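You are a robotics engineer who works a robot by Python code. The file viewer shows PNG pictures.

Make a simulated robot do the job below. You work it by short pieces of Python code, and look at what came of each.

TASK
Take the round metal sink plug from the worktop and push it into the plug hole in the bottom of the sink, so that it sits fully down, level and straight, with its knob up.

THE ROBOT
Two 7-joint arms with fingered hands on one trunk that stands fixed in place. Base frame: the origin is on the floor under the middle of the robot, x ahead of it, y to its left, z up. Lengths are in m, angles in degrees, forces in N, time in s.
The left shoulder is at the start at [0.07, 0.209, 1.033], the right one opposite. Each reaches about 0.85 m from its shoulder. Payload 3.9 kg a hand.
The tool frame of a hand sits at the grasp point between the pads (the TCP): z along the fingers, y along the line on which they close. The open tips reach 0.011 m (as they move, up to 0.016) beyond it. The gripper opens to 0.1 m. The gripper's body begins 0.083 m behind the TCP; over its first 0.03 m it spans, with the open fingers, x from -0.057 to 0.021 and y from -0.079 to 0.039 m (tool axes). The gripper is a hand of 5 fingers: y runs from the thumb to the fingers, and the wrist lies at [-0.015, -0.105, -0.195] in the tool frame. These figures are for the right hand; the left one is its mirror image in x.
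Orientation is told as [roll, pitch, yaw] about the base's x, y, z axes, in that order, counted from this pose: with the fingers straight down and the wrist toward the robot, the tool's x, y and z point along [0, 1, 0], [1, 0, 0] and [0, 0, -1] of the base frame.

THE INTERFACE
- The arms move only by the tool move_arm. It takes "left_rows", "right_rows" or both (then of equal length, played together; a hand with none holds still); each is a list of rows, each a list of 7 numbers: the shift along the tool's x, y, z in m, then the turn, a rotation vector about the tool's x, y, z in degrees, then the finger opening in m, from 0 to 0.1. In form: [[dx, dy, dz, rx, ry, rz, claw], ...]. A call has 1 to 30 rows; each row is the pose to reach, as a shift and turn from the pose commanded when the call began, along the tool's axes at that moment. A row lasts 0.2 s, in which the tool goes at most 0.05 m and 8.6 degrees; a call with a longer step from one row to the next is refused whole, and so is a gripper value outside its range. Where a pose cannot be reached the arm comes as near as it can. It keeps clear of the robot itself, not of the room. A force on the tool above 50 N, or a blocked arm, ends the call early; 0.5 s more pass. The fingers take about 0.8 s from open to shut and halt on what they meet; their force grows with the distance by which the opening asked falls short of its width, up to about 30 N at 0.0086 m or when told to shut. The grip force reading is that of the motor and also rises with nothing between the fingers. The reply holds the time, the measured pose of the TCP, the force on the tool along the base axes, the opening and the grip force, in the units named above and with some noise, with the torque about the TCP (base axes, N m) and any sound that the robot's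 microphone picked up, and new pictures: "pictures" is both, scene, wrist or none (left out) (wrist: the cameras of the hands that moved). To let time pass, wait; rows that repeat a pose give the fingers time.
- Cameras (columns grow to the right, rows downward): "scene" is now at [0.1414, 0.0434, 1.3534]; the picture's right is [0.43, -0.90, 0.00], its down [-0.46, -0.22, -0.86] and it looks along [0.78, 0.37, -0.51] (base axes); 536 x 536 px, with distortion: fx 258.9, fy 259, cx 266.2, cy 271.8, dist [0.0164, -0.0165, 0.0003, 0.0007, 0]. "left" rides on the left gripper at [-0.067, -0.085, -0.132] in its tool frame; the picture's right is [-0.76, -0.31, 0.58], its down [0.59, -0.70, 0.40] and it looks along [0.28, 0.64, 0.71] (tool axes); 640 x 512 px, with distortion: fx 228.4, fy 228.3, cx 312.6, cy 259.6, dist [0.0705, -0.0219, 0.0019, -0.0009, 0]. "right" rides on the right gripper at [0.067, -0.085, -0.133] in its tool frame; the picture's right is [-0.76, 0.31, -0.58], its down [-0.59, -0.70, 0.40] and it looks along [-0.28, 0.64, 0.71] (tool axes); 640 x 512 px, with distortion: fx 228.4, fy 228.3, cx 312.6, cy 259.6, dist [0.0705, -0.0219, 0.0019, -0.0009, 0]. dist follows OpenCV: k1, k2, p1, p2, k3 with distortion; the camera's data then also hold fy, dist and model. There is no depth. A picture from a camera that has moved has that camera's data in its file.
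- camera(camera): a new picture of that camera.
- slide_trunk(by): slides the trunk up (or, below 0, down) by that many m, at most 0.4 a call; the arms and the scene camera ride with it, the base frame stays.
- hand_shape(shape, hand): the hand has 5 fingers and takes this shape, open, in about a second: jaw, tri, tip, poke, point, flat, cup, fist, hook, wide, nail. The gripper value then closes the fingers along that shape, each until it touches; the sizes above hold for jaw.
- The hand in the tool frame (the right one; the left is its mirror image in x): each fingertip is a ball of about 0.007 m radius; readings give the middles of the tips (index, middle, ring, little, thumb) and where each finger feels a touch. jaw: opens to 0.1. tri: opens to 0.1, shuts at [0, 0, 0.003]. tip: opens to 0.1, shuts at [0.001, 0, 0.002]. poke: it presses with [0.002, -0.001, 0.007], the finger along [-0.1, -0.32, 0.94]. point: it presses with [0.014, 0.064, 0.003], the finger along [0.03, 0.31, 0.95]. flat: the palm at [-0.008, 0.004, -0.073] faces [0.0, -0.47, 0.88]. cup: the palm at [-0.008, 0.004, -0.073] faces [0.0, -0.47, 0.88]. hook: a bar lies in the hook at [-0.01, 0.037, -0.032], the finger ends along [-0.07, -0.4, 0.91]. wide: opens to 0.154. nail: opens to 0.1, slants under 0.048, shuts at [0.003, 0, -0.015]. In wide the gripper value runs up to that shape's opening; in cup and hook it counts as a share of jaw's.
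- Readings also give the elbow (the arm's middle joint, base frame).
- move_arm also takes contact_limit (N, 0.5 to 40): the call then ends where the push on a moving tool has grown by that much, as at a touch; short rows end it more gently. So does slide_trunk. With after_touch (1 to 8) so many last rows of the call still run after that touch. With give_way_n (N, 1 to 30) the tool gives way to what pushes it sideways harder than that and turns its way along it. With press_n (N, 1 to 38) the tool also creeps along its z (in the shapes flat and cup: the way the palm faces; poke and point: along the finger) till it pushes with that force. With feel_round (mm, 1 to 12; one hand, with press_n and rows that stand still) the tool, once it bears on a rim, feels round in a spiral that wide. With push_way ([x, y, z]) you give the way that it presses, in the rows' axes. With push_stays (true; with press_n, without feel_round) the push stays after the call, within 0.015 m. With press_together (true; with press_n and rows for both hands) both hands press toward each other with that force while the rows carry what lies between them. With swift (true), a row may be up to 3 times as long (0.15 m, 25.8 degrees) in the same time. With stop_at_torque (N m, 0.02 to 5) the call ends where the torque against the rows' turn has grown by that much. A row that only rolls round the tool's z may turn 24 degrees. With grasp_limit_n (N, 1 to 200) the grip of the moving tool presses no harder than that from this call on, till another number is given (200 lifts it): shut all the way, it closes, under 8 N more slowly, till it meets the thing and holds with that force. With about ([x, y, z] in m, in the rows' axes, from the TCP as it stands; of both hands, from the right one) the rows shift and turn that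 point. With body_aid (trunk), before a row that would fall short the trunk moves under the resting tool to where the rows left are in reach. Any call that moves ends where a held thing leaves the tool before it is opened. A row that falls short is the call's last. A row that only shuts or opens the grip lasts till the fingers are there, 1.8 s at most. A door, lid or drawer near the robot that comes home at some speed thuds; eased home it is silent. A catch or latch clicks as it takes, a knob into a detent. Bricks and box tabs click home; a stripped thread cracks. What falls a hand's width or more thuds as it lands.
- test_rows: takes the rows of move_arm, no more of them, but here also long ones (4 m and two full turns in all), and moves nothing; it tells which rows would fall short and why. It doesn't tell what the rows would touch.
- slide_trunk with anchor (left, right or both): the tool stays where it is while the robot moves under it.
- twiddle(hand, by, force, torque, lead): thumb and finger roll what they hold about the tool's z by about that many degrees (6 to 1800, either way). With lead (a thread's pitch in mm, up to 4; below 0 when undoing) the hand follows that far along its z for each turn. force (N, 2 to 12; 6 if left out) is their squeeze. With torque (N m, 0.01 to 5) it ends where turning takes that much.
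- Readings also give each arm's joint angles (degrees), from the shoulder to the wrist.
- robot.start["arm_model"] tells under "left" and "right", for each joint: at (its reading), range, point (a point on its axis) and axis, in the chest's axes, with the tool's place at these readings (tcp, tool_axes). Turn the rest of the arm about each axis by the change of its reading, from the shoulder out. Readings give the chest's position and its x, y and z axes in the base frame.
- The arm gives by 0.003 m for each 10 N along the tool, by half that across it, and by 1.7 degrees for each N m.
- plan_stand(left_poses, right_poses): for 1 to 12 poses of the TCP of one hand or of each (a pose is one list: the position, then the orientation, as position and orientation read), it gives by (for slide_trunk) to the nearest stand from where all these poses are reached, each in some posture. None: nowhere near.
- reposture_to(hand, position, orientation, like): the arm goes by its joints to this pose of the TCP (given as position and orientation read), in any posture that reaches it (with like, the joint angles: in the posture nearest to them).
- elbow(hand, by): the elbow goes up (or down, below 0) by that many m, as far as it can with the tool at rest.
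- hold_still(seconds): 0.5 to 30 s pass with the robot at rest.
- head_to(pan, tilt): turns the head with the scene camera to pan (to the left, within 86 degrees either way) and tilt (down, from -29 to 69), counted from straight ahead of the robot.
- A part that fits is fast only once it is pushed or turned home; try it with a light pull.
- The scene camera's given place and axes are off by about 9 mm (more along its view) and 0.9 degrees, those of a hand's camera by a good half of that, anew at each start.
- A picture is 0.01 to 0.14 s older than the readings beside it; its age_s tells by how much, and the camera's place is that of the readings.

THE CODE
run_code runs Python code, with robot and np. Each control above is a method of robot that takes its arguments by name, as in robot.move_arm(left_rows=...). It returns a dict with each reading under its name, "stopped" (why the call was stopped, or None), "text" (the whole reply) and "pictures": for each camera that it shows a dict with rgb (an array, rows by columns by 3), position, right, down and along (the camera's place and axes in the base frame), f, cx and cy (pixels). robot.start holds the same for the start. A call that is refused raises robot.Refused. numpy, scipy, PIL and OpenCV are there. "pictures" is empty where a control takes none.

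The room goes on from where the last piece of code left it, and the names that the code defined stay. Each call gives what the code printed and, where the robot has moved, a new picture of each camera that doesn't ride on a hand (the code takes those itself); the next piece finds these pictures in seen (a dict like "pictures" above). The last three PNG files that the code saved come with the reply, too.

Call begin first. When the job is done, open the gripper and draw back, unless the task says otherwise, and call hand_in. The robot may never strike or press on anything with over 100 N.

Request:
begin()

```text
The code runs in /workdir/runs/start0.
t: 0.0
left_position: [0.3101, 0.3921, 1.1119]
left_orientation: [-0.2, -0.1, 28.4]
left_wrist_force: [-0.1, 0.9, 0.5]
left_torque: [0.01, 0.04, 0.0]
left_finger_gap: 0.0998
left_finger_force: 0.1
left_shape: jaw
left_fingertips: [[-0.0062, 0.0548, -0.0001], [0.0106, 0.0571, 0.0037], [0.0283, 0.0581, 0.0002], [0.043, 0.0541, -0.0211], [-0.0005, -0.058, 0.0028]]
left_joint angles: [105.2, 98.3, 135.3, 125.8, 18.7, 163.9, 154.6]
left_elbow: [0.044, 0.4954, 1.0492]
right_position: [0.4319, -0.0007, 1.1548]
right_orientation: [0.1, 0.0, 28.5]
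right_wrist_force: [-0.8, -0.7, 0.6]
right_torque: [-0.01, -0.02, -0.01]
right_finger_gap: 0.1001
right_finger_force: 0.1
right_shape: jaw
right_fingertips: [[0.0059, 0.0554, 0.0001], [-0.0111, 0.0562, 0.0034], [-0.0281, 0.0571, -0.0002], [-0.0434, 0.053, -0.0216], [0.0002, -0.0576, 0.0035]]
right_joint angles: [169.6, 27.6, 54.0, 101.0, -20.6, -72.6, 47.7]
right_elbow: [0.1353, -0.32, 1.2927]
trunk travel left (down, up): [-0.675, 0.165]
chest position: [-0.0002, -0.0001, 1.0326]
chest axes: [[1.0, 0.0, 0.0], [0.0, 1.0, 0.0], [0.0, 0.0, 1.0]]
head pan, tilt: [25.4, 30.9]
at 0 s; pictures: scene
```

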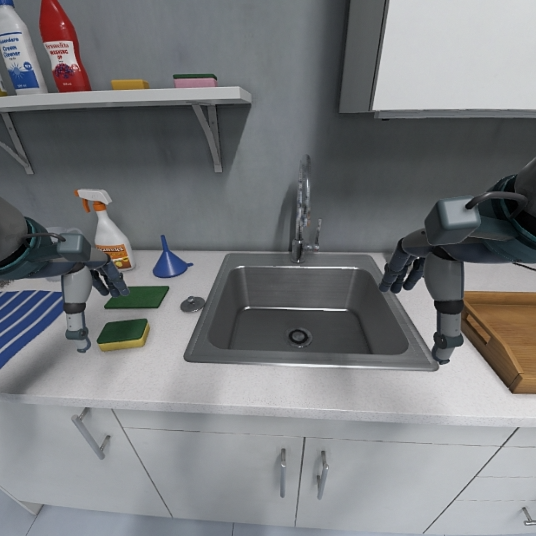

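```python
import numpy as np, cv2
from PIL import Image
print({k:(v if k not in('pictures','text','arm_model') else '...') for k,v in robot.start.items()})
print(robot.start['arm_model'])
def save(p,name,scale=2,crop=None):
    im=p['rgb']
    if crop: im=im[crop[1]:crop[3],crop[0]:crop[2]]
    im=cv2.resize(im,None,fx=scale,fy=scale,interpolation=cv2.INTER_CUBIC)
    Image.fromarray(im).save(name)
P={}
for c in ['scene','left','right']:
    r=robot.camera(camera=c)
    P[c]=r['pictures'][c]
    print({k:v for k,v in P[c].items() if k!='rgb'})
    save(P[c],c+'.png',2)
```

```text
{'stopped': None, 'text': '...', 't': 0.0, 'left_position': [0.3101, 0.3921, 1.1119], 'left_orientation': [-0.2, -0.1, 28.4], 'left_wrist_force': [-0.1, 0.9, 0.5], 'left_torque': [0.01, 0.04, 0.0], 'left_finger_gap': 0.0998, 'left_finger_force': 0.1, 'left_shape': 'jaw', 'left_fingertips': [[-0.0062, 0.0548, -0.0001], [0.0106, 0.0571, 0.0037], [0.0283, 0.0581, 0.0002], [0.043, 0.0541, -0.0211], [-0.0005, -0.058, 0.0028]], 'left_joint angles': [105.2, 98.3, 135.3, 125.8, 18.7, 163.9, 154.6], 'left_elbow': [0.044, 0.4954, 1.0492], 'right_position': [0.4319, -0.0007, 1.1548], 'right_orientation': [0.1, 0.0, 28.5], 'right_wrist_force': [-0.8, -0.7, 0.6], 'right_torque': [-0.01, -0.02, -0.01], 'right_finger_gap': 0.1001, 'right_finger_force': 0.1, 'right_shape': 'jaw', 'right_fingertips': [[0.0059, 0.0554, 0.0001], [-0.0111, 0.0562, 0.0034], [-0.0281, 0.0571, -0.0002], [-0.0434, 0.053, -0.0216], [0.0002, -0.0576, 0.0035]], 'right_joint angles': [169.6, 27.6, 54.0, 101.0, -20.6, -72.6, 47.7], 'right_elbow': [0.1353, -0.32, 1.2927], 'trunk travel left (down, up)': [-0.675, 0.165], 'chest position': [-0.0002, -0.0001, 1.0326], 'chest axes': [[1.0, 0.0, 0.0], [0.0, 1.0, 0.0], [0.0, 0.0, 1.0]], 'head pan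, tilt': [25.4, 30.9], 'pictures': '...', 'arm_model': '...'}
{'left': {'at': [105.17, 98.27, 135.31, 125.82, 18.67, 163.86, 154.63], 'range': [[-66.0, 170.0], [-23.0, 147.0], [-147.0, 147.0], [2.0, 144.0], [-164.0, 164.0], [-164.0, 164.0], [-172.0, 172.0]], 'point': [[0.07, 0.1395, 0.0], [0.07, 0.2087, 0.0], [0.058, 0.2943, -0.0032], [0.0444, 0.4969, 0.0149], [0.1007, 0.4688, 0.1074], [0.2095, 0.3549, 0.2737], [0.2387, 0.3707, 0.2298]], 'axis': [[0.0, -1.0, 0.0], [-0.2617, 0.0, 0.9652], [0.1388, -0.9896, 0.0376], [0.8631, 0.1023, -0.4946], [-0.475, 0.4972, -0.7261], [-0.8981, 0.4036, 0.175], [-0.53, -0.2862, 0.7982]], 'slides': [False, False, False, False, False, False, False], 'tcp': [0.3094, 0.3917, 0.0788], 'tool_axes': [[-0.4763, 0.8793, -0.0011], [0.8793, 0.4763, 0.0007], [0.0011, -0.0006, -1.0]]}, 'right': {'at': [169.6, 27.62, 53.96, 101.0, -20.6, -72.63, 47.72], 'range': [[-66.0, 170.0], [-23.0, 147.0], [-147.0, 147.0], [2.0, 144.0], [-164.0, 164.0], [-164.0, 164.0], [-172.0, 172.0]], 'point': [[0.07, -0.1395, 0.0], [0.07, -0.2088, 0.0], [0.0838, -0.2488, 0.0753], [0.1353, -0.3211, 0.2589], [0.2087, -0.2452, 0.2956], [0.3471, -0.0638, 0.3165], [0.3761, -0.048, 0.2726]], 'axis': [[0.0, -1.0, 0.0], [0.9836, 0.0, -0.1806], [0.16, -0.4636, 0.8715], [-0.746, 0.5213, 0.4143], [0.604, 0.7917, 0.0914], [0.9922, -0.1236, -0.0142], [0.5285, 0.2877, -0.7987]], 'slides': [False, False, False, False, False, False, False], 'tcp': [0.4323, -0.0003, 0.1216], 'tool_axes': [[-0.4777, 0.8785, 0.0004], [0.8785, 0.4777, -0.0001], [-0.0003, 0.0003, -1.0]]}}
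{'position': array([0.1414, 0.0434, 1.3534]), 'right': array([ 0.4287, -0.9034,  0.    ]), 'down': array([-0.4634, -0.2199, -0.8585]), 'along': array([ 0.7756,  0.368 , -0.5129]), 'f': 258.9, 'cx': 266.2, 'cy': 271.8, 'fy': 259.0, 'dist': array([ 0.0164, -0.0165,  0.0003,  0.0007,  0.    ]), 'model': 'radial', 'age_s': 0.034}
{'position': array([0.2655, 0.2896, 1.2453]), 'right': array([ 0.0908, -0.8124, -0.5759]), 'down': array([-0.8975,  0.1839, -0.4009]), 'along': array([ 0.4316,  0.5534, -0.7124]), 'f': 228.4, 'cx': 312.6, 'cy': 259.6, 'fy': 228.3, 'dist': array([ 0.0705, -0.0219,  0.0019, -0.0009,  0.    ]), 'model': 'radial', 'age_s': 0.023}
{'position': array([0.328 , 0.0154, 1.2877]), 'right': array([ 0.6312, -0.518 ,  0.5772]), 'down': array([-0.3375, -0.8535, -0.397 ]), 'along': array([ 0.6984,  0.0558, -0.7136]), 'f': 228.4, 'cx': 312.6, 'cy': 259.6, 'fy': 228.3, 'dist': array([ 0.0705, -0.0219,  0.0019, -0.0009,  0.    ]), 'model': 'radial', 'age_s': 0.025}
at 0 s; pictures: scene.png, left.png, right.png
```

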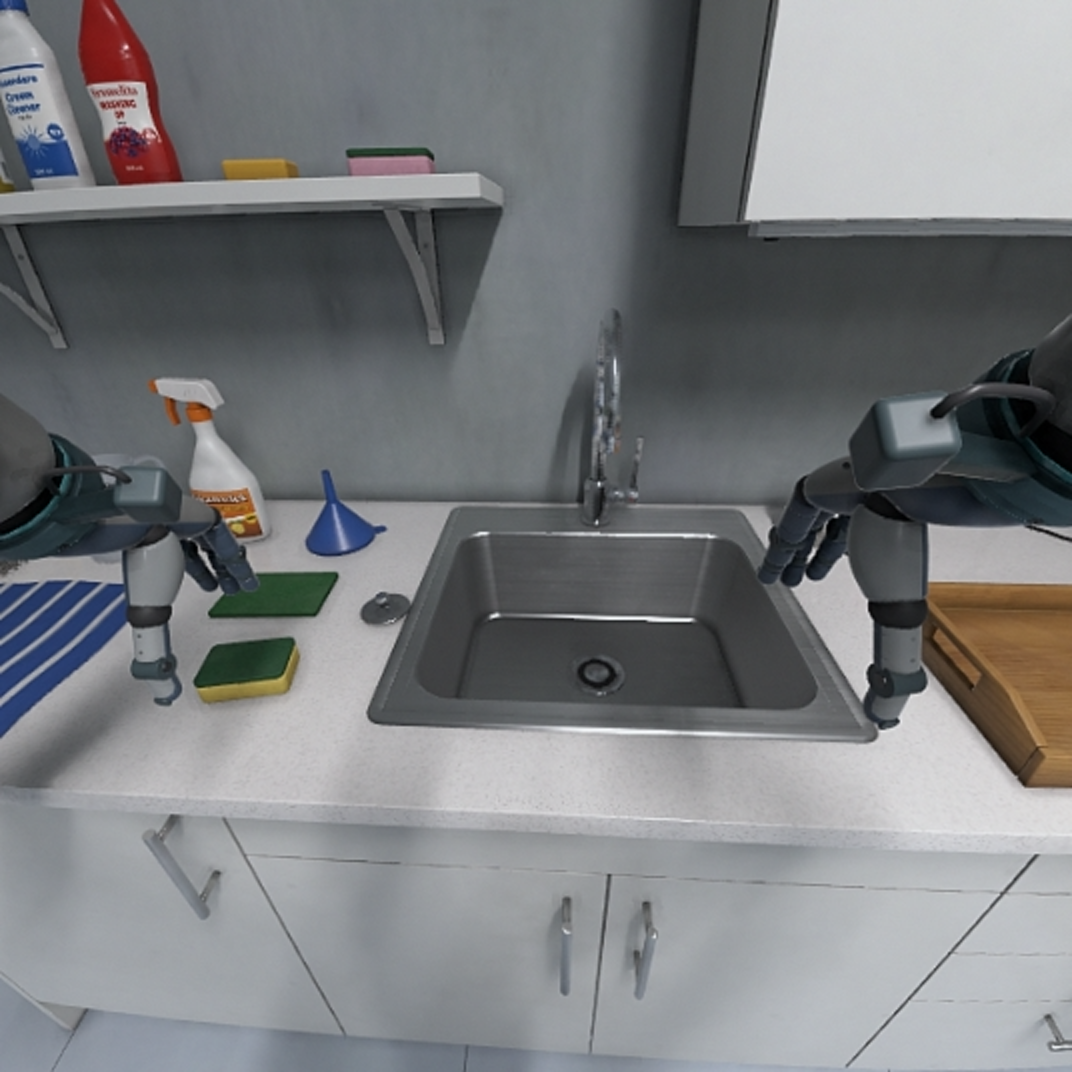

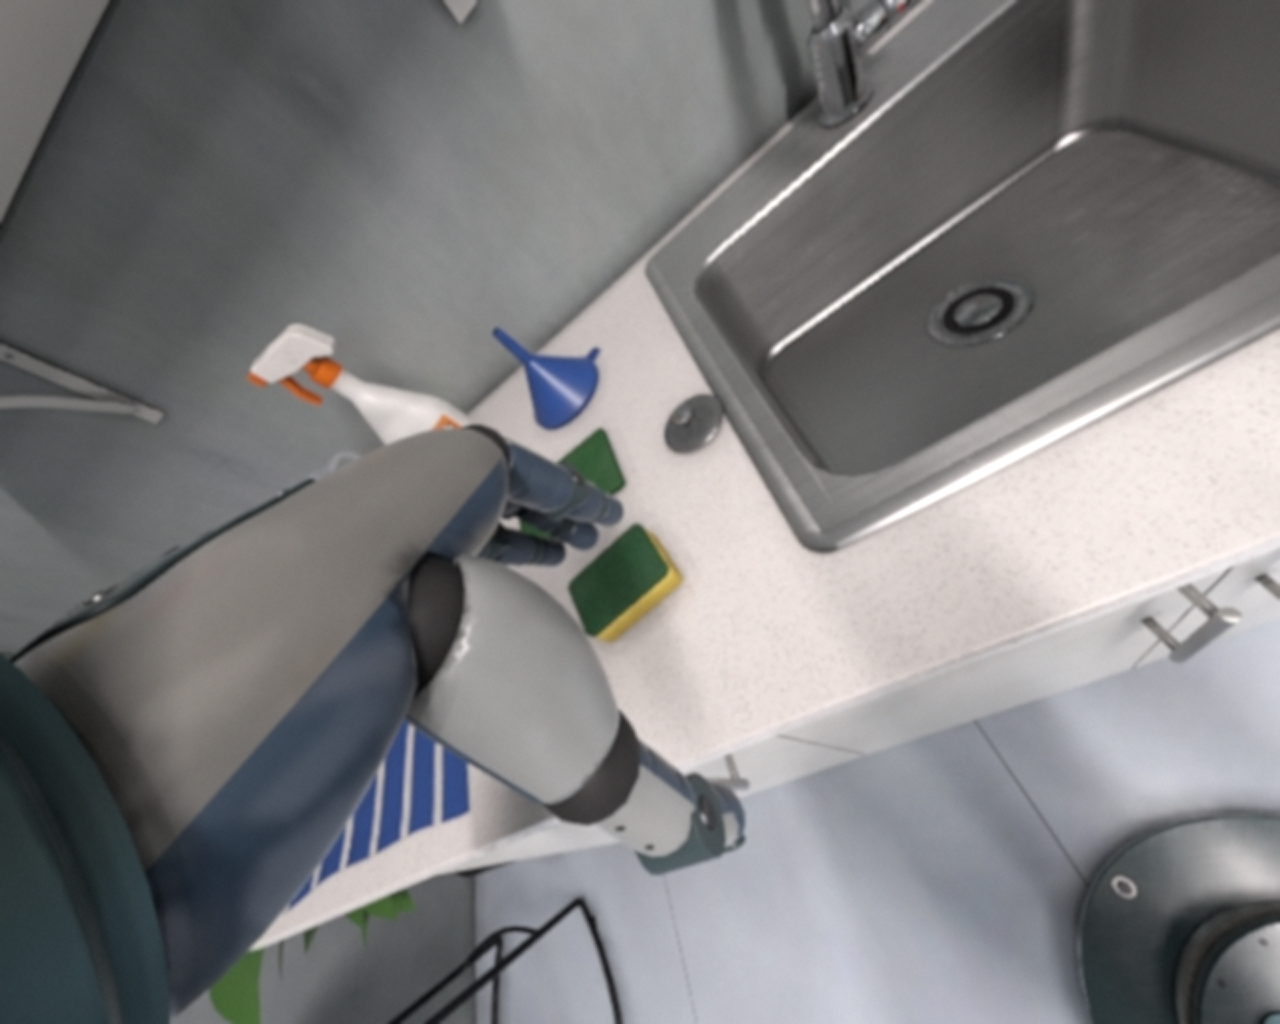

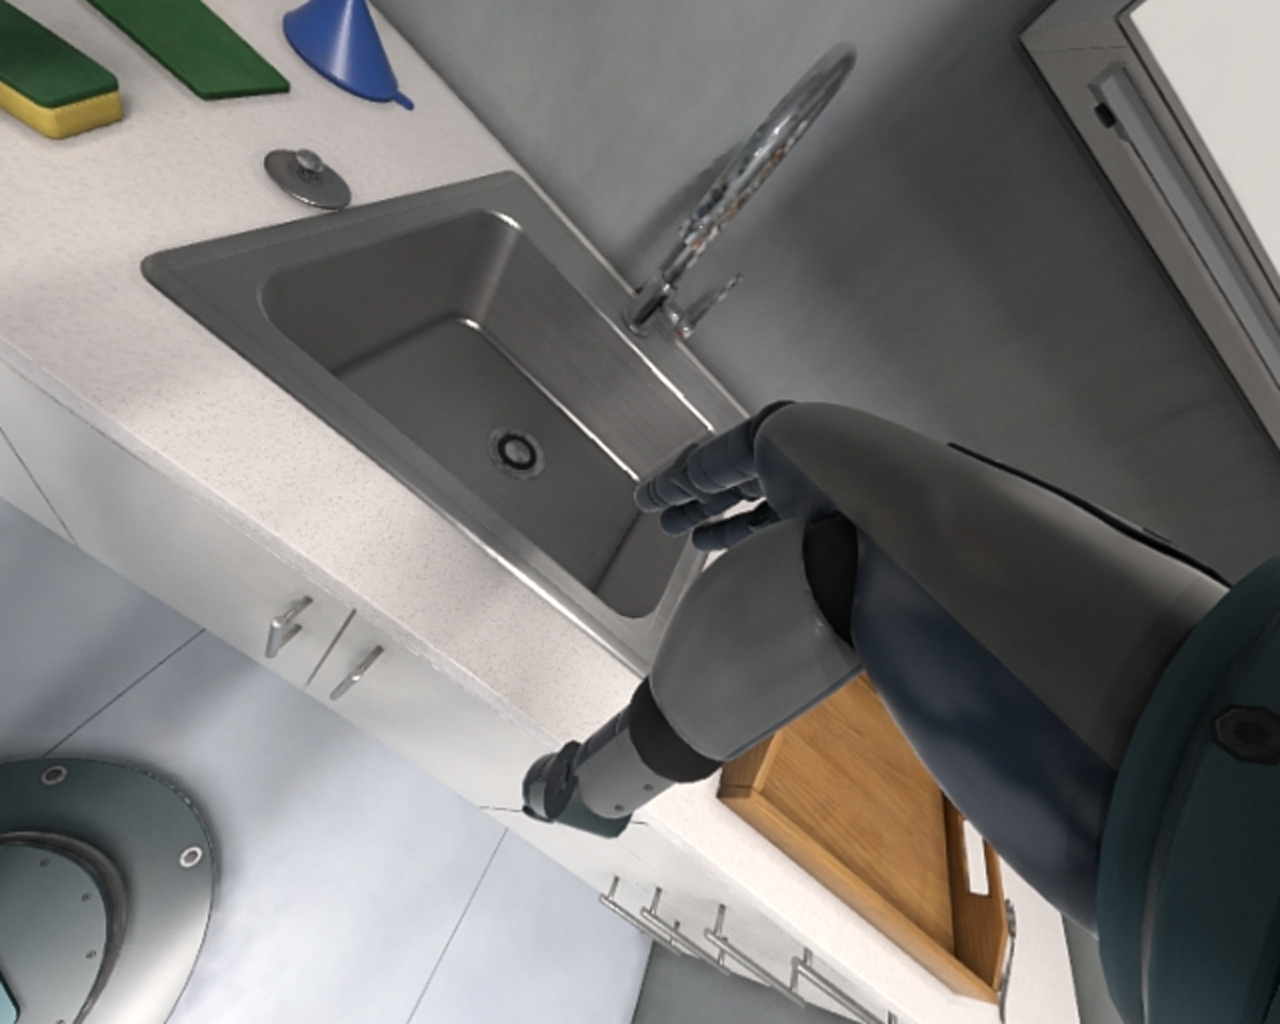

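```python
from scipy.spatial.transform import Rotation as Rot
def Kof(p): return np.array([[p['f'],0,p['cx']],[0,p['fy'],p['cy']],[0,0,1.]])
def Rof(p):
    R=np.array([p['right'],p['down'],p['along']]).T
    u,s,vt=np.linalg.svd(R); return u@vt
def ray(p,uv):
    x=cv2.undistortPointsIter(np.array([[uv]],float),Kof(p),np.array(p['dist'],float),None,None,(cv2.TERM_CRITERIA_COUNT|cv2.TERM_CRITERIA_EPS,100,1e-10))[0,0]
    d=Rof(p)@np.array([x[0],x[1],1.]); return np.array(p['position'],float),d/np.linalg.norm(d)
def proj(p,X):
    X=np.atleast_2d(X).astype(float)
    Xc=(X-np.array(p['position']))@Rof(p)
    return cv2.projectPoints(Xc,np.zeros(3),np.zeros(3),Kof(p),np.array(p['dist'],float))[0][:,0]
def tri(obs):
    A=np.zeros((3,3));b=np.zeros(3);rs=[]
    for p,uv in obs:
        o,d=ray(p,uv);M=np.eye(3)-np.outer(d,d);A+=M;b+=M@o;rs.append((o,d,M))
    X=np.linalg.solve(A,b)
    return X,[round(float(np.linalg.norm(M@(X-o))),4) for o,d,M in rs]
def onz(p,uv,z):
    o,d=ray(p,uv);return o+d*(z-o[2])/d[2]
def h(u,v,s=2): return ((u+.5)/s-.5,(v+.5)/s-.5)
np.set_printoptions(precision=4,suppress=True)
for n,a,b,c in [('plug',(385,609),(693,423),(306,179)),('drain',(597,673),(980,312),(516,451)),('FL',(370,718),(820,549),(143,265)),('BL',(455,508),(647,268),(513,172)),('funnel tip',(325,471),(496,330),None),('tap base',(595,520),(843,112),(638,322))]:
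    obs=[(P[k],h(*u)) for k,u in zip(['scene','left','right'],[a,b,c]) if u]
    print(n,*tri(obs))
save(P['scene'],'a.png',8,(160,270,230,330))
save(P['right'],'b.png',8,(115,55,195,125))
save(P['right'],'c.png',8,(220,190,300,260))
```

```text
plug [0.5621 0.4716 0.9155] [0.0046, 0.0027, 0.0038]
drain [0.7322 0.2181 0.7484] [0.0075, 0.0055, 0.0062]
FL [0.4092 0.3652 0.9138] [0.0035, 0.0036, 0.0053]
BL [0.8641 0.556  0.9108] [0.0064, 0.0042, 0.004]
funnel tip [0.7248 0.7075 1.0136] [0.002, 0.002]
tap base [0.94   0.3022 0.9075] [0.0045, 0.0045, 0.0056]
at 0 s; pictures: a.png, b.png, c.png
```

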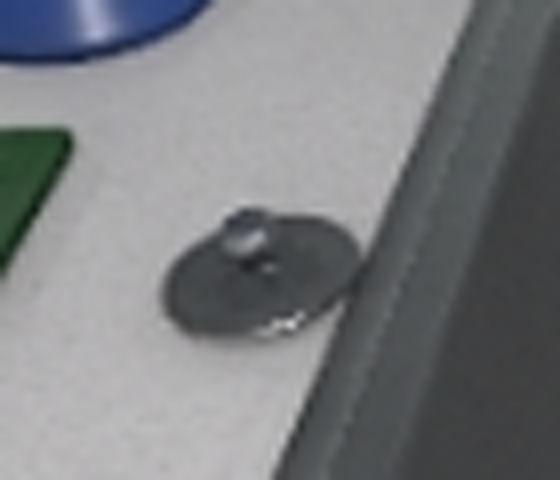

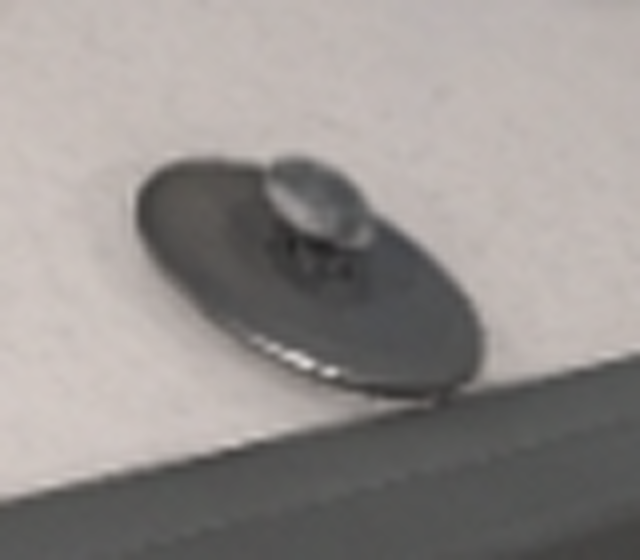

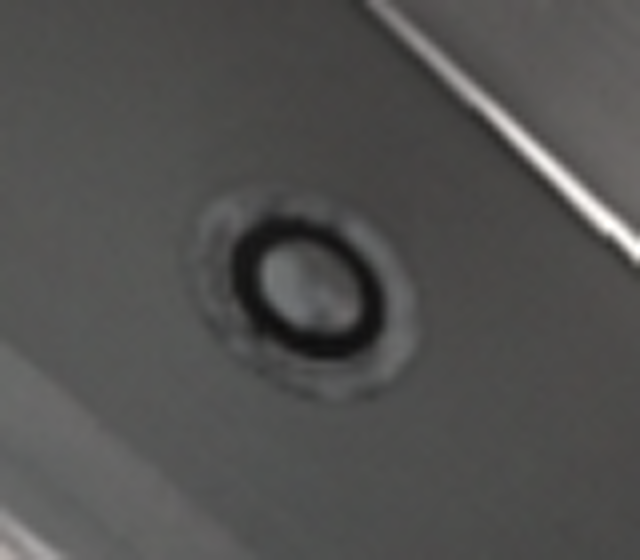

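```python
R0=np.array([[0,1,0],[1,0,0],[0,0,-1.]]).T
def Rrpy(o): return Rot.from_euler('xyz',o,degrees=True).as_matrix()@R0
def rpy(R): return Rot.from_matrix(R@R0.T).as_euler('xyz',degrees=True)
last=robot.start
print(Rrpy(last['left_orientation']).T)
save(P['scene'],'a.png',6,(270,140,350,280))
save(P['right'],'b.png',5,(300,10,440,180))
for yaw in [-30,0,23,50]:
    print(yaw,robot.plan_stand(left_poses=[[0.562,0.472,0.93,0,0,yaw],[0.562,0.472,1.0,0,0,yaw],[0.732,0.218,0.77,0,0,yaw],[0.66,0.2,0.97,0,0,yaw]])['text'])
```

```text
[[-0.4756  0.8796 -0.0035]
 [ 0.8796  0.4756  0.0017]
 [ 0.0032 -0.0022 -1.    ]]
-30 by: 0.0
0 by: 0.0
23 by: 0.0
50 by: 0.0
at 0 s; pictures: scene, a.png, b.png
```

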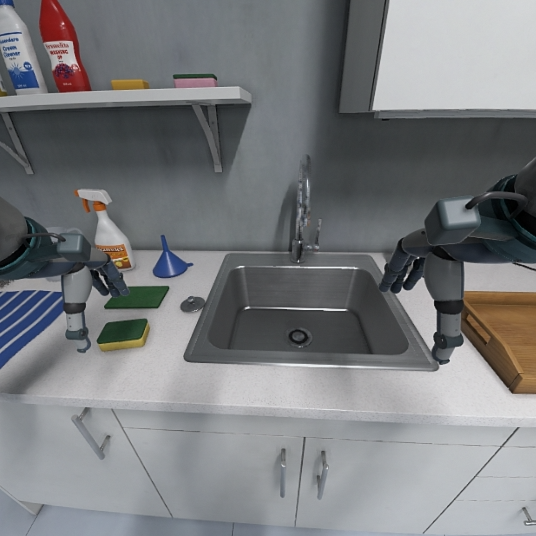

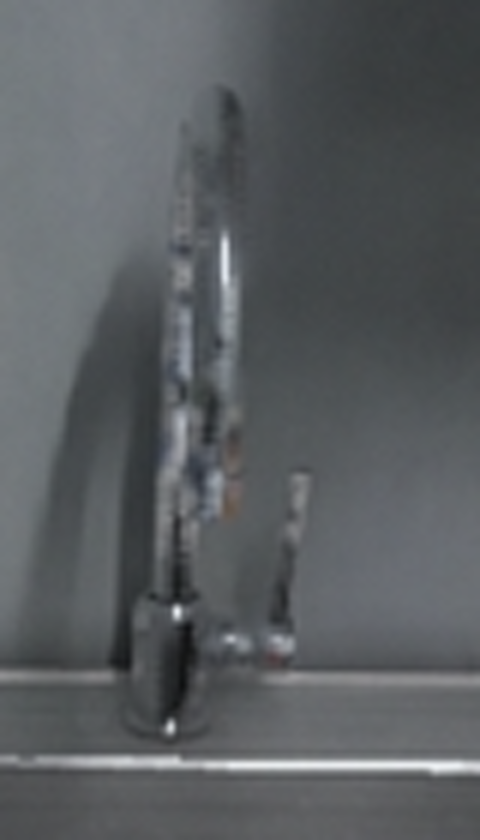

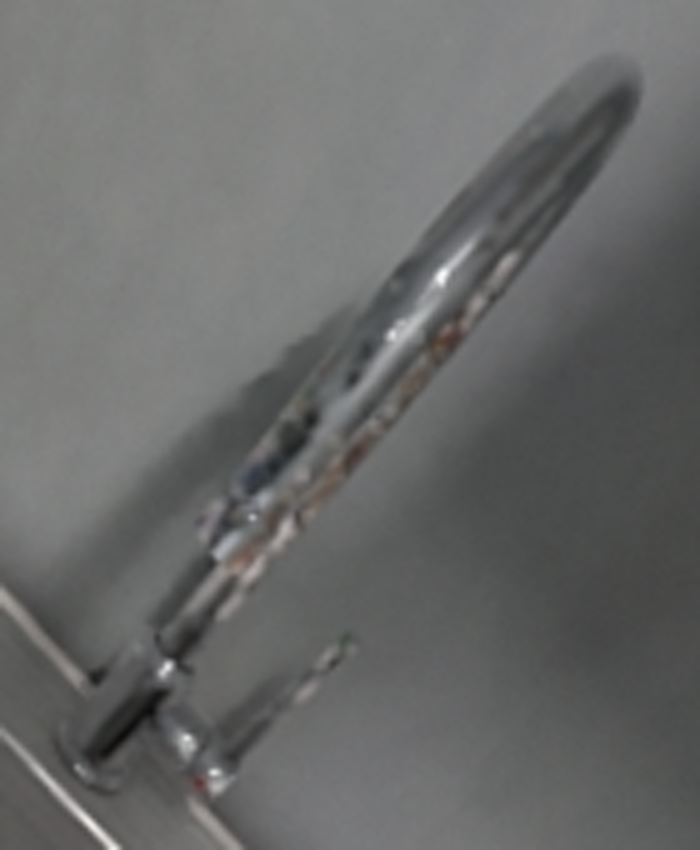

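```python
print('spout',tri([(P['scene'],(306.2,225.8)),(P['right'],(345,119))]))
print('top',tri([(P['scene'],(306.5,154)),(P['right'],(426,21))]))
CMD={hd:[np.array(last[hd+'_position']),Rrpy(last[hd+'_orientation']),0.1] for hd in['left','right']}
def show(r,hd='left'):
    print('t',r['t'],'stop',r['stopped'],'pos',r[hd+'_position'],'ori',r[hd+'_orientation'],'F',r[hd+'_wrist_force'],'T',r[hd+'_torque'],'gap',r[hd+'_finger_gap'],'gf',r[hd+'_finger_force'])
def rows_to(hd,pos,ori=None,claw=None,step=0.03,astep=6,hold=0,frm=None):
    p0,Rc,c0=frm if frm else CMD[hd]
    R1=Rc if ori is None else Rrpy(ori)
    c1=c0 if claw is None else claw
    d=Rc.T@(np.array(pos)-p0); rv=Rot.from_matrix(Rc.T@R1).as_rotvec(degrees=True)
    n=int(max(1,np.ceil(np.linalg.norm(d)/step),np.ceil(np.linalg.norm(rv)/astep)))
    rows=[list(map(float,list(d*(i/n))+list(rv*(i/n))+[c1])) for i in range(1,n+1)]
    return rows+[rows[-1]]*hold,R1,c1
def sync(hd,r):
    CMD[hd][0]=np.array(r[hd+'_position']);CMD[hd][1]=Rrpy(r[hd+'_orientation'])
def go(hd,pos,ori=None,claw=None,step=0.03,astep=6,hold=0,**kw):
    global last
    rows,R1,c1=rows_to(hd,pos,ori,claw,step,astep,hold)
    assert len(rows)<=30,len(rows)
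    r=robot.move_arm(**{hd+'_rows':rows},**kw); last=r
    CMD[hd]=[np.array(pos,float),R1,c1]
    if r['stopped'] or np.linalg.norm(np.array(r[hd+'_position'])-pos)>0.008:
        print('!!',r['text']); sync(hd,r)
    show(r,hd); return r
def test(hd,pos,ori=None):
    rows,_,_=rows_to(hd,pos,ori)
    print(robot.test_rows(**{hd+'_rows':rows})['text'])
def cam(c): return robot.camera(camera=c)['pictures'][c]
test('left',[0.52,0.46,1.03],[0,0,23])
```

```text
spout (array([0.7087, 0.2076, 1.1342]), [0.002, 0.002])
top (array([0.8039, 0.2506, 1.2739]), [0.0019, 0.0019])
left hand would fall short: row 5, 6, 7, 8 (row 5: joint 1, 7 at its end (1 is at the shoulder); short by 0.016 m and 0.0 degrees; another posture of the arm reaches the last pose; with body_aid the robot looks for a place from which the rows are in reach)
left fingertips at the last pose, as now bent (base frame): [[0.572, 0.476, 1.03], [0.567, 0.492, 1.026], [0.561, 0.508, 1.03], [0.552, 0.521, 1.051], [0.466, 0.437, 1.027]]
at 0 s; pictures: scene
```

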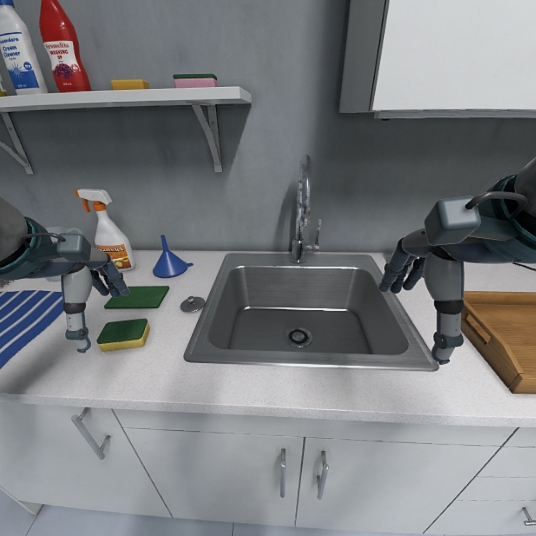

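```python
from scipy.optimize import least_squares
AM=robot.start['arm_model']
def fk(hd,q,chest=(0,0,1.0326)):
    m=AM[hd];R=np.eye(3);t=np.zeros(3);pts=[]
    for i in range(7):
        a=np.array(m['axis'][i]);a=a/np.linalg.norm(a);p=np.array(m['point'][i])
        pts.append(R@p+t+chest)
        Ri=Rot.from_rotvec(a*np.radians(q[i]-m['at'][i])).as_matrix()
        t=R@(p-Ri@p)+t;R=R@Ri
    return R@np.array(m['tcp'])+t+chest,R@np.array(m['tool_axes']).T,np.array(pts)
def ik(hd,pos,ori,q0,chest=(0,0,1.0326),w=0.0005):
    rg=np.array(AM[hd]['range']);Rt=Rrpy(ori);mid=rg.mean(1);hw=(rg[:,1]-rg[:,0])/2
    def f(q):
        p,R,_=fk(hd,q,chest)
        return np.r_[(p-pos),0.3*Rot.from_matrix(Rt.T@R).as_rotvec(),w*((q-mid)/hw)**3]
    s=least_squares(f,np.clip(q0,rg[:,0]+.1,rg[:,1]-.1),bounds=(rg[:,0],rg[:,1]),x_scale=50,max_nfev=60)
    return s.x,np.linalg.norm(s.fun[:6])
rng=np.random.default_rng(0)
rg=np.array(AM['left']['range'])
import time;t0=time.time()
for ch in [1.0326,1.15]:
  for name,pos in [('plug',[0.562,0.472,0.935]),('drain',[0.732,0.218,0.77])]:
    sols=[]
    for i in range(14):
        q,e=ik('left',np.array(pos),[0,0,10],rng.uniform(rg[:,0],rg[:,1]),(0,0,ch))
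        if e<0.002 and not any(np.abs(q-s).max()<25 for s in sols): sols.append(q)
    for q in sols: print(ch,name,q.round(0),'elbow',fk('left',q,(0,0,ch))[2][3].round(3))
print(time.time()-t0)
```

```text
1.0326 plug [164.  29. -21.  93.  -3. -30. -10.] elbow [0.164 0.359 1.262]
1.0326 plug [ 138.   -6.  -53.   93. -118.   57.   95.] elbow [0.277 0.201 1.235]
1.0326 plug [  58.    6. -142.   93. -140. -140.   19.] elbow [0.323 0.258 0.901]
1.0326 plug [ 55.  80. 145.  93.  47.  90. 172.] elbow [0.139 0.49  1.014]
1.0326 plug [132.  83.  59.  93. -75. -78.  43.] elbow [0.125 0.492 1.062]
1.0326 drain [  94.   34.   71.   65.   55.   58. -143.] elbow [0.324 0.348 1.04 ]
1.0326 drain [ 112.  -19.  -31.   65. -128.   28.  150.] elbow [0.335 0.127 1.115]
1.0326 drain [116. -12. -18.  65.  39. -22.  -3.] elbow [0.337 0.159 1.132]
1.0326 drain [ 92.  35.  74.  65. -95. -60.  68.] elbow [0.323 0.349 1.035]
1.0326 drain [111.  22.  34.  65. -71. -38.  65.] elbow [0.333 0.303 1.11 ]
1.15 plug [ 66.  86. 112.  96. -89. -63.  41.] elbow [0.119 0.494 1.141]
1.15 plug [101.  86.  76.  95. -88. -61.  41.] elbow [0.119 0.494 1.152]
1.15 plug [ -52.   95. -133.   95.  -87.  -58.   41.] elbow [0.12  0.494 1.163]
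1.15 plug [139.  83.  35.  95. -86. -56.  41.] elbow [0.121 0.493 1.171]
1.15 plug [144.  20. -28.  95.  66. -21. -72.] elbow [0.248 0.318 1.351]
1.15 plug [ 149.   81.   22.   95.   67.   53. -168.] elbow [0.123 0.492 1.184]
1.15 plug [ 114.   86.   61.   96.   61.   59. -171.] elbow [0.12  0.494 1.157]
1.15 plug [  39.    6. -141.   95. -140. -121.   10.] elbow [0.267 0.259 0.943]
1.15 drain [ 99.  -8. -16.  53.  29. -14.   1.] elbow [0.357 0.176 1.167]
1.15 drain [100.  -0.  -2.  53. -20. -13.  36.] elbow [0.359 0.208 1.173]
1.15 drain [100.   8.  13.  53. -55. -19.  59.] elbow [0.357 0.241 1.169]
1.15 drain [  55.  -23. -127.   53.  -59.   58.  150.] elbow [0.304 0.118 1.006]
1.15 drain [  97.   14.   25.   53.   96.   25. -126.] elbow [0.354 0.266 1.16 ]
1.15 drain [  55.  -23. -127.   53.  152.  -58.    2.] elbow [0.304 0.118 1.006]
7.670058250427246
at 0 s; pictures: none, as the robot has not moved
```

```python
r=robot.head_to(pan=70,tilt=25); save(r['pictures']['scene'],'a.png',2)
r=robot.head_to(pan=28,tilt=40); print(r['text'])
```

```text
t: 3.0
left_position: [0.3101, 0.392, 1.1119]
left_orientation: [-0.2, -0.1, 28.4]
left_wrist_force: [0.1, -0.1, 1.0]
left_torque: [0.01, 0.03, 0.01]
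left_finger_gap: 0.0998
left_finger_force: 0.0
left_shape: jaw
left_fingertips: [[-0.0062, 0.0548, -0.0001], [0.0106, 0.0571, 0.0037], [0.0283, 0.0581, 0.0002], [0.043, 0.0541, -0.0211], [-0.0005, -0.058, 0.0028]]
left_joint angles: [105.2, 98.3, 135.3, 125.8, 18.7, 163.9, 154.6]
left_elbow: [0.044, 0.4954, 1.0492]
right_position: [0.4319, -0.0007, 1.1548]
right_orientation: [0.1, 0.0, 28.5]
right_wrist_force: [0.8, 0.3, -0.1]
right_torque: [0.02, 0.05, 0.01]
right_finger_gap: 0.1001
right_finger_force: 0.1
right_shape: jaw
right_fingertips: [[0.0059, 0.0554, 0.0001], [-0.0111, 0.0562, 0.0034], [-0.0281, 0.0571, -0.0002], [-0.0434, 0.053, -0.0216], [0.0002, -0.0576, 0.0035]]
right_joint angles: [169.6, 27.6, 54.0, 101.0, -20.6, -72.6, 47.7]
right_elbow: [0.1353, -0.32, 1.2927]
trunk travel left (down, up): [-0.675, 0.165]
chest position: [-0.0002, -0.0001, 1.0326]
chest axes: [[1.0, 0.0, 0.0], [0.0, 1.0, 0.0], [0.0, 0.0, 1.0]]
head pan, tilt: [28.0, 39.9]
at 3 s; pictures: scene, a.png
```

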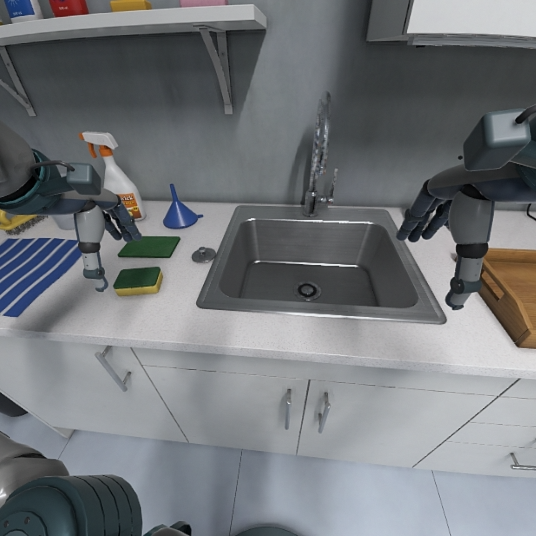

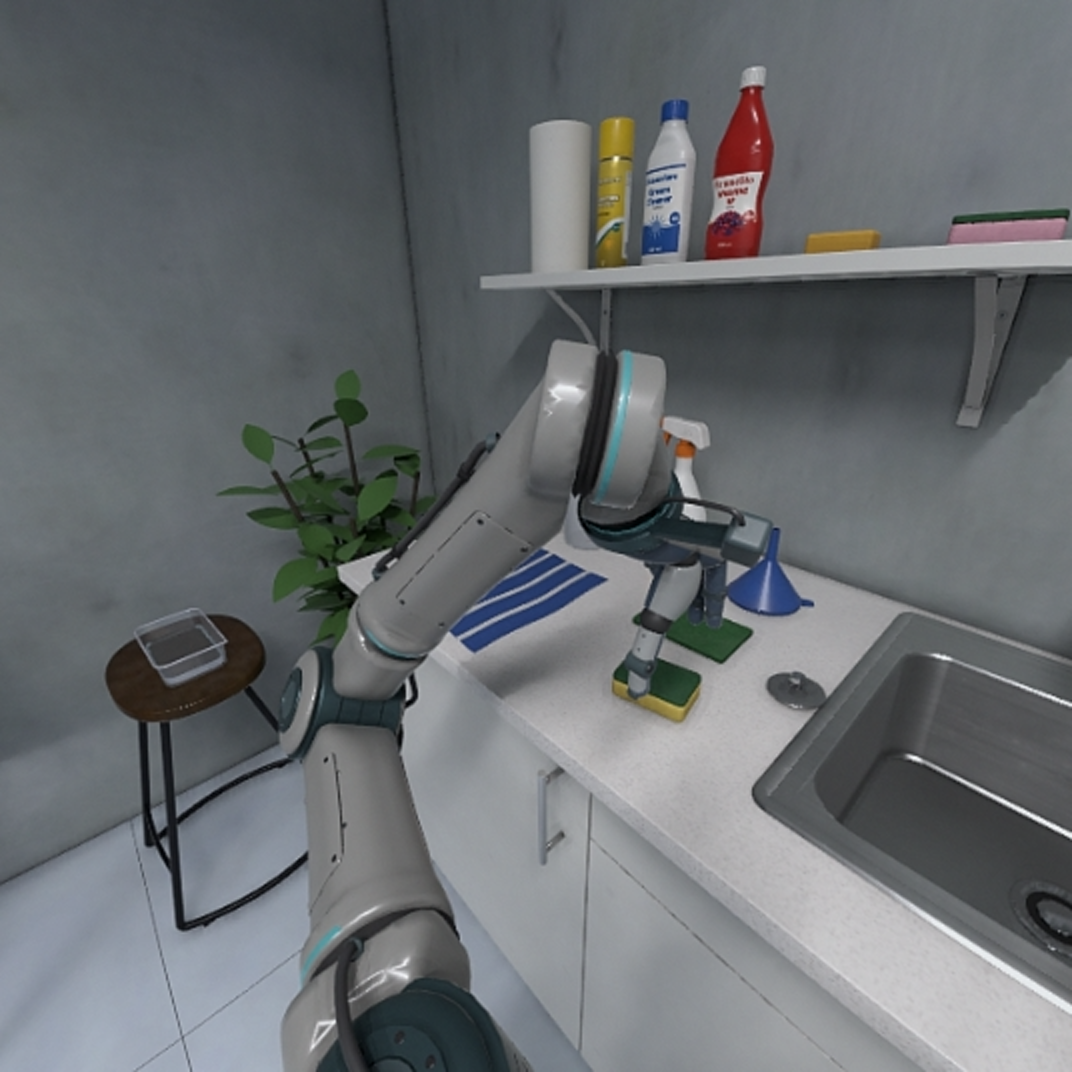

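```python
r=robot.slide_trunk(by=0.1); last=r; show(r); show(r,'right'); sync('left',r); sync('right',r)
ch=np.array(r['chest position']); print(ch)
q0=np.array(r['left_joint angles'])
for tp in [[0.40,0.42,1.14],[0.45,0.42,1.10]]:
    q1,e=ik('left',np.array(tp),[0,0,15],np.array([130,80,60,100,-70,-75,43.]),ch); print(q1.round(0),e)
    for s in np.linspace(0,1,9):
        p,R,pts=fk('left',q0+(q1-q0)*s,ch); print(round(s,2),p.round(2),'wrist',pts[5].round(2),'elbow',pts[3].round(2))
```

```text
t 4.8 stop None pos [0.3091, 0.3922, 1.2125] ori [-0.1, -0.2, 28.4] F [-0.4, 0.0, -0.1] T [0.0, -0.02, 0.01] gap 0.0998 gf 0.1
t 4.8 stop None pos [0.4318, -0.0008, 1.2543] ori [0.1, 0.0, 28.5] F [0.0, -0.3, 0.4] T [-0.04, 0.04, 0.01] gap 0.1001 gf 0.0
[ 0.0003 -0.0001  1.1322]
[ 121.  101.  100.  121.  -54. -120.   73.] 5.473519800911297e-07
0.0 [0.31 0.39 1.21] wrist [0.21 0.35 1.41] elbow [0.04 0.5  1.15]
0.12 [0.35 0.5  1.29] wrist [0.22 0.36 1.4 ] elbow [0.04 0.5  1.14]
0.25 [0.36 0.54 1.42] wrist [0.23 0.37 1.39] elbow [0.04 0.5  1.14]
0.38 [0.36 0.49 1.53] wrist [0.24 0.38 1.38] elbow [0.04 0.5  1.14]
0.5 [0.36 0.38 1.57] wrist [0.25 0.38 1.38] elbow [0.04 0.5  1.14]
0.62 [0.38 0.27 1.51] wrist [0.26 0.39 1.37] elbow [0.05 0.5  1.13]
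0.75 [0.42 0.23 1.37] wrist [0.27 0.4  1.36] elbow [0.05 0.5  1.13]
0.88 [0.43 0.29 1.22] wrist [0.28 0.4  1.35] elbow [0.05 0.5  1.13]
1.0 [0.4  0.42 1.14] wrist [0.29 0.41 1.34] elbow [0.05 0.5  1.12]
[ 119.   97.   92.  118.  -66. -107.   67.] 3.696930439990191e-07
0.0 [0.31 0.39 1.21] wrist [0.21 0.35 1.41] elbow [0.04 0.5  1.15]
0.12 [0.36 0.51 1.28] wrist [0.23 0.36 1.4 ] elbow [0.05 0.5  1.14]
0.25 [0.37 0.55 1.4 ] wrist [0.25 0.37 1.39] elbow [0.05 0.5  1.14]
0.38 [0.38 0.51 1.51] wrist [0.27 0.38 1.37] elbow [0.05 0.5  1.14]
0.5 [0.39 0.4  1.55] wrist [0.28 0.38 1.36] elbow [0.05 0.5  1.14]
0.62 [0.43 0.29 1.49] wrist [0.3  0.39 1.35] elbow [0.06 0.5  1.14]
0.75 [0.47 0.24 1.35] wrist [0.32 0.4  1.33] elbow [0.06 0.5  1.13]
0.88 [0.48 0.29 1.2 ] wrist [0.33 0.4  1.31] elbow [0.06 0.5  1.13]
1.0 [0.45 0.42 1.1 ] wrist [0.34 0.41 1.3 ] elbow [0.06 0.5  1.13]
at 5 s; pictures: scene
```

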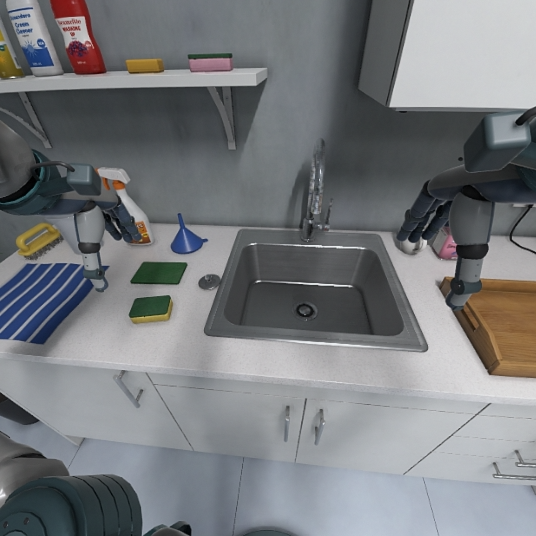

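```python
try:
    r=robot.reposture_to(hand='left',position=[0.43,0.42,1.12],orientation=[0,0,15],like=[119,97,92,118,-62,-110,68]); last=r
    show(r); print(r['left_joint angles']); sync('left',r)
except robot.Refused as e: print('refused',e)
```

```text
t 11.4 stop None pos [0.4301, 0.42, 1.1215] ori [0.1, -0.2, 15.2] F [0.9, 1.1, 0.0] T [0.0, 0.04, -0.02] gap 0.0999 gf 0.1
[115.2, 98.6, 99.6, 119.1, -61.6, -111.3, 69.1]
at 11 s; pictures: scene
```

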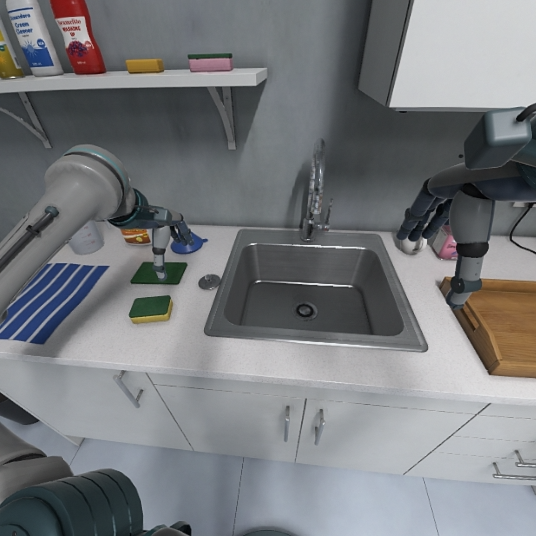

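```python
for sh in ['tip','tri']:
    r=robot.hand_shape(shape=sh,hand='left'); print(sh,r['left_fingertips'],r['left_finger_gap'])
    for c in [0.02]:
        r=go('left',CMD['left'][0],claw=c,hold=4); print(c,r['left_fingertips'])
    save(cam('left'),sh+'.png',2)
test('left',[0.55,0.47,1.01],[0,0,15])
```

```text
tip [[-0.0003, 0.0549, -0.0013], [0.0101, -0.0087, -0.0257], [0.0236, -0.0152, -0.0347], [0.0348, -0.0143, -0.0409], [-0.0005, -0.058, 0.0028]] 0.0999
t 15.0 stop None pos [0.4299, 0.4204, 1.1199] ori [0.1, -0.1, 15.2] F [-0.4, -0.2, 0.8] T [-0.03, 0.01, 0.03] gap 0.0264 gf 0.0
0.02 [[-0.0002, 0.017, 0.0029], [0.0082, -0.0105, -0.0318], [0.0244, -0.0175, -0.0402], [0.0334, -0.0154, -0.0492], [-0.0002, -0.0177, 0.0035]]
tri [[-0.0092, 0.0552, -0.0005], [0.0087, 0.05, 0.0047], [0.0244, -0.0175, -0.0402], [0.0334, -0.0154, -0.0492], [-0.0007, -0.057, 0.0042]] 0.0977
t 19.6 stop None pos [0.4299, 0.4204, 1.12] ori [0.1, -0.1, 15.2] F [-0.1, -0.2, 0.0] T [0.0, 0.02, 0.0] gap 0.019 gf 0.1
0.02 [[-0.0077, 0.0164, 0.0044], [0.0089, 0.0163, 0.0037], [0.0234, -0.0167, -0.0415], [0.0334, -0.0154, -0.0492], [-0.0011, -0.0181, 0.002]]
every row is in reach
left fingertips at the last pose, as now bent (base frame): [[0.568, 0.466, 1.004], [0.564, 0.482, 1.004], [0.527, 0.488, 1.049], [0.526, 0.497, 1.057], [0.532, 0.465, 1.005]]
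at 20 s; pictures: scene, tip.png, tri.png
```

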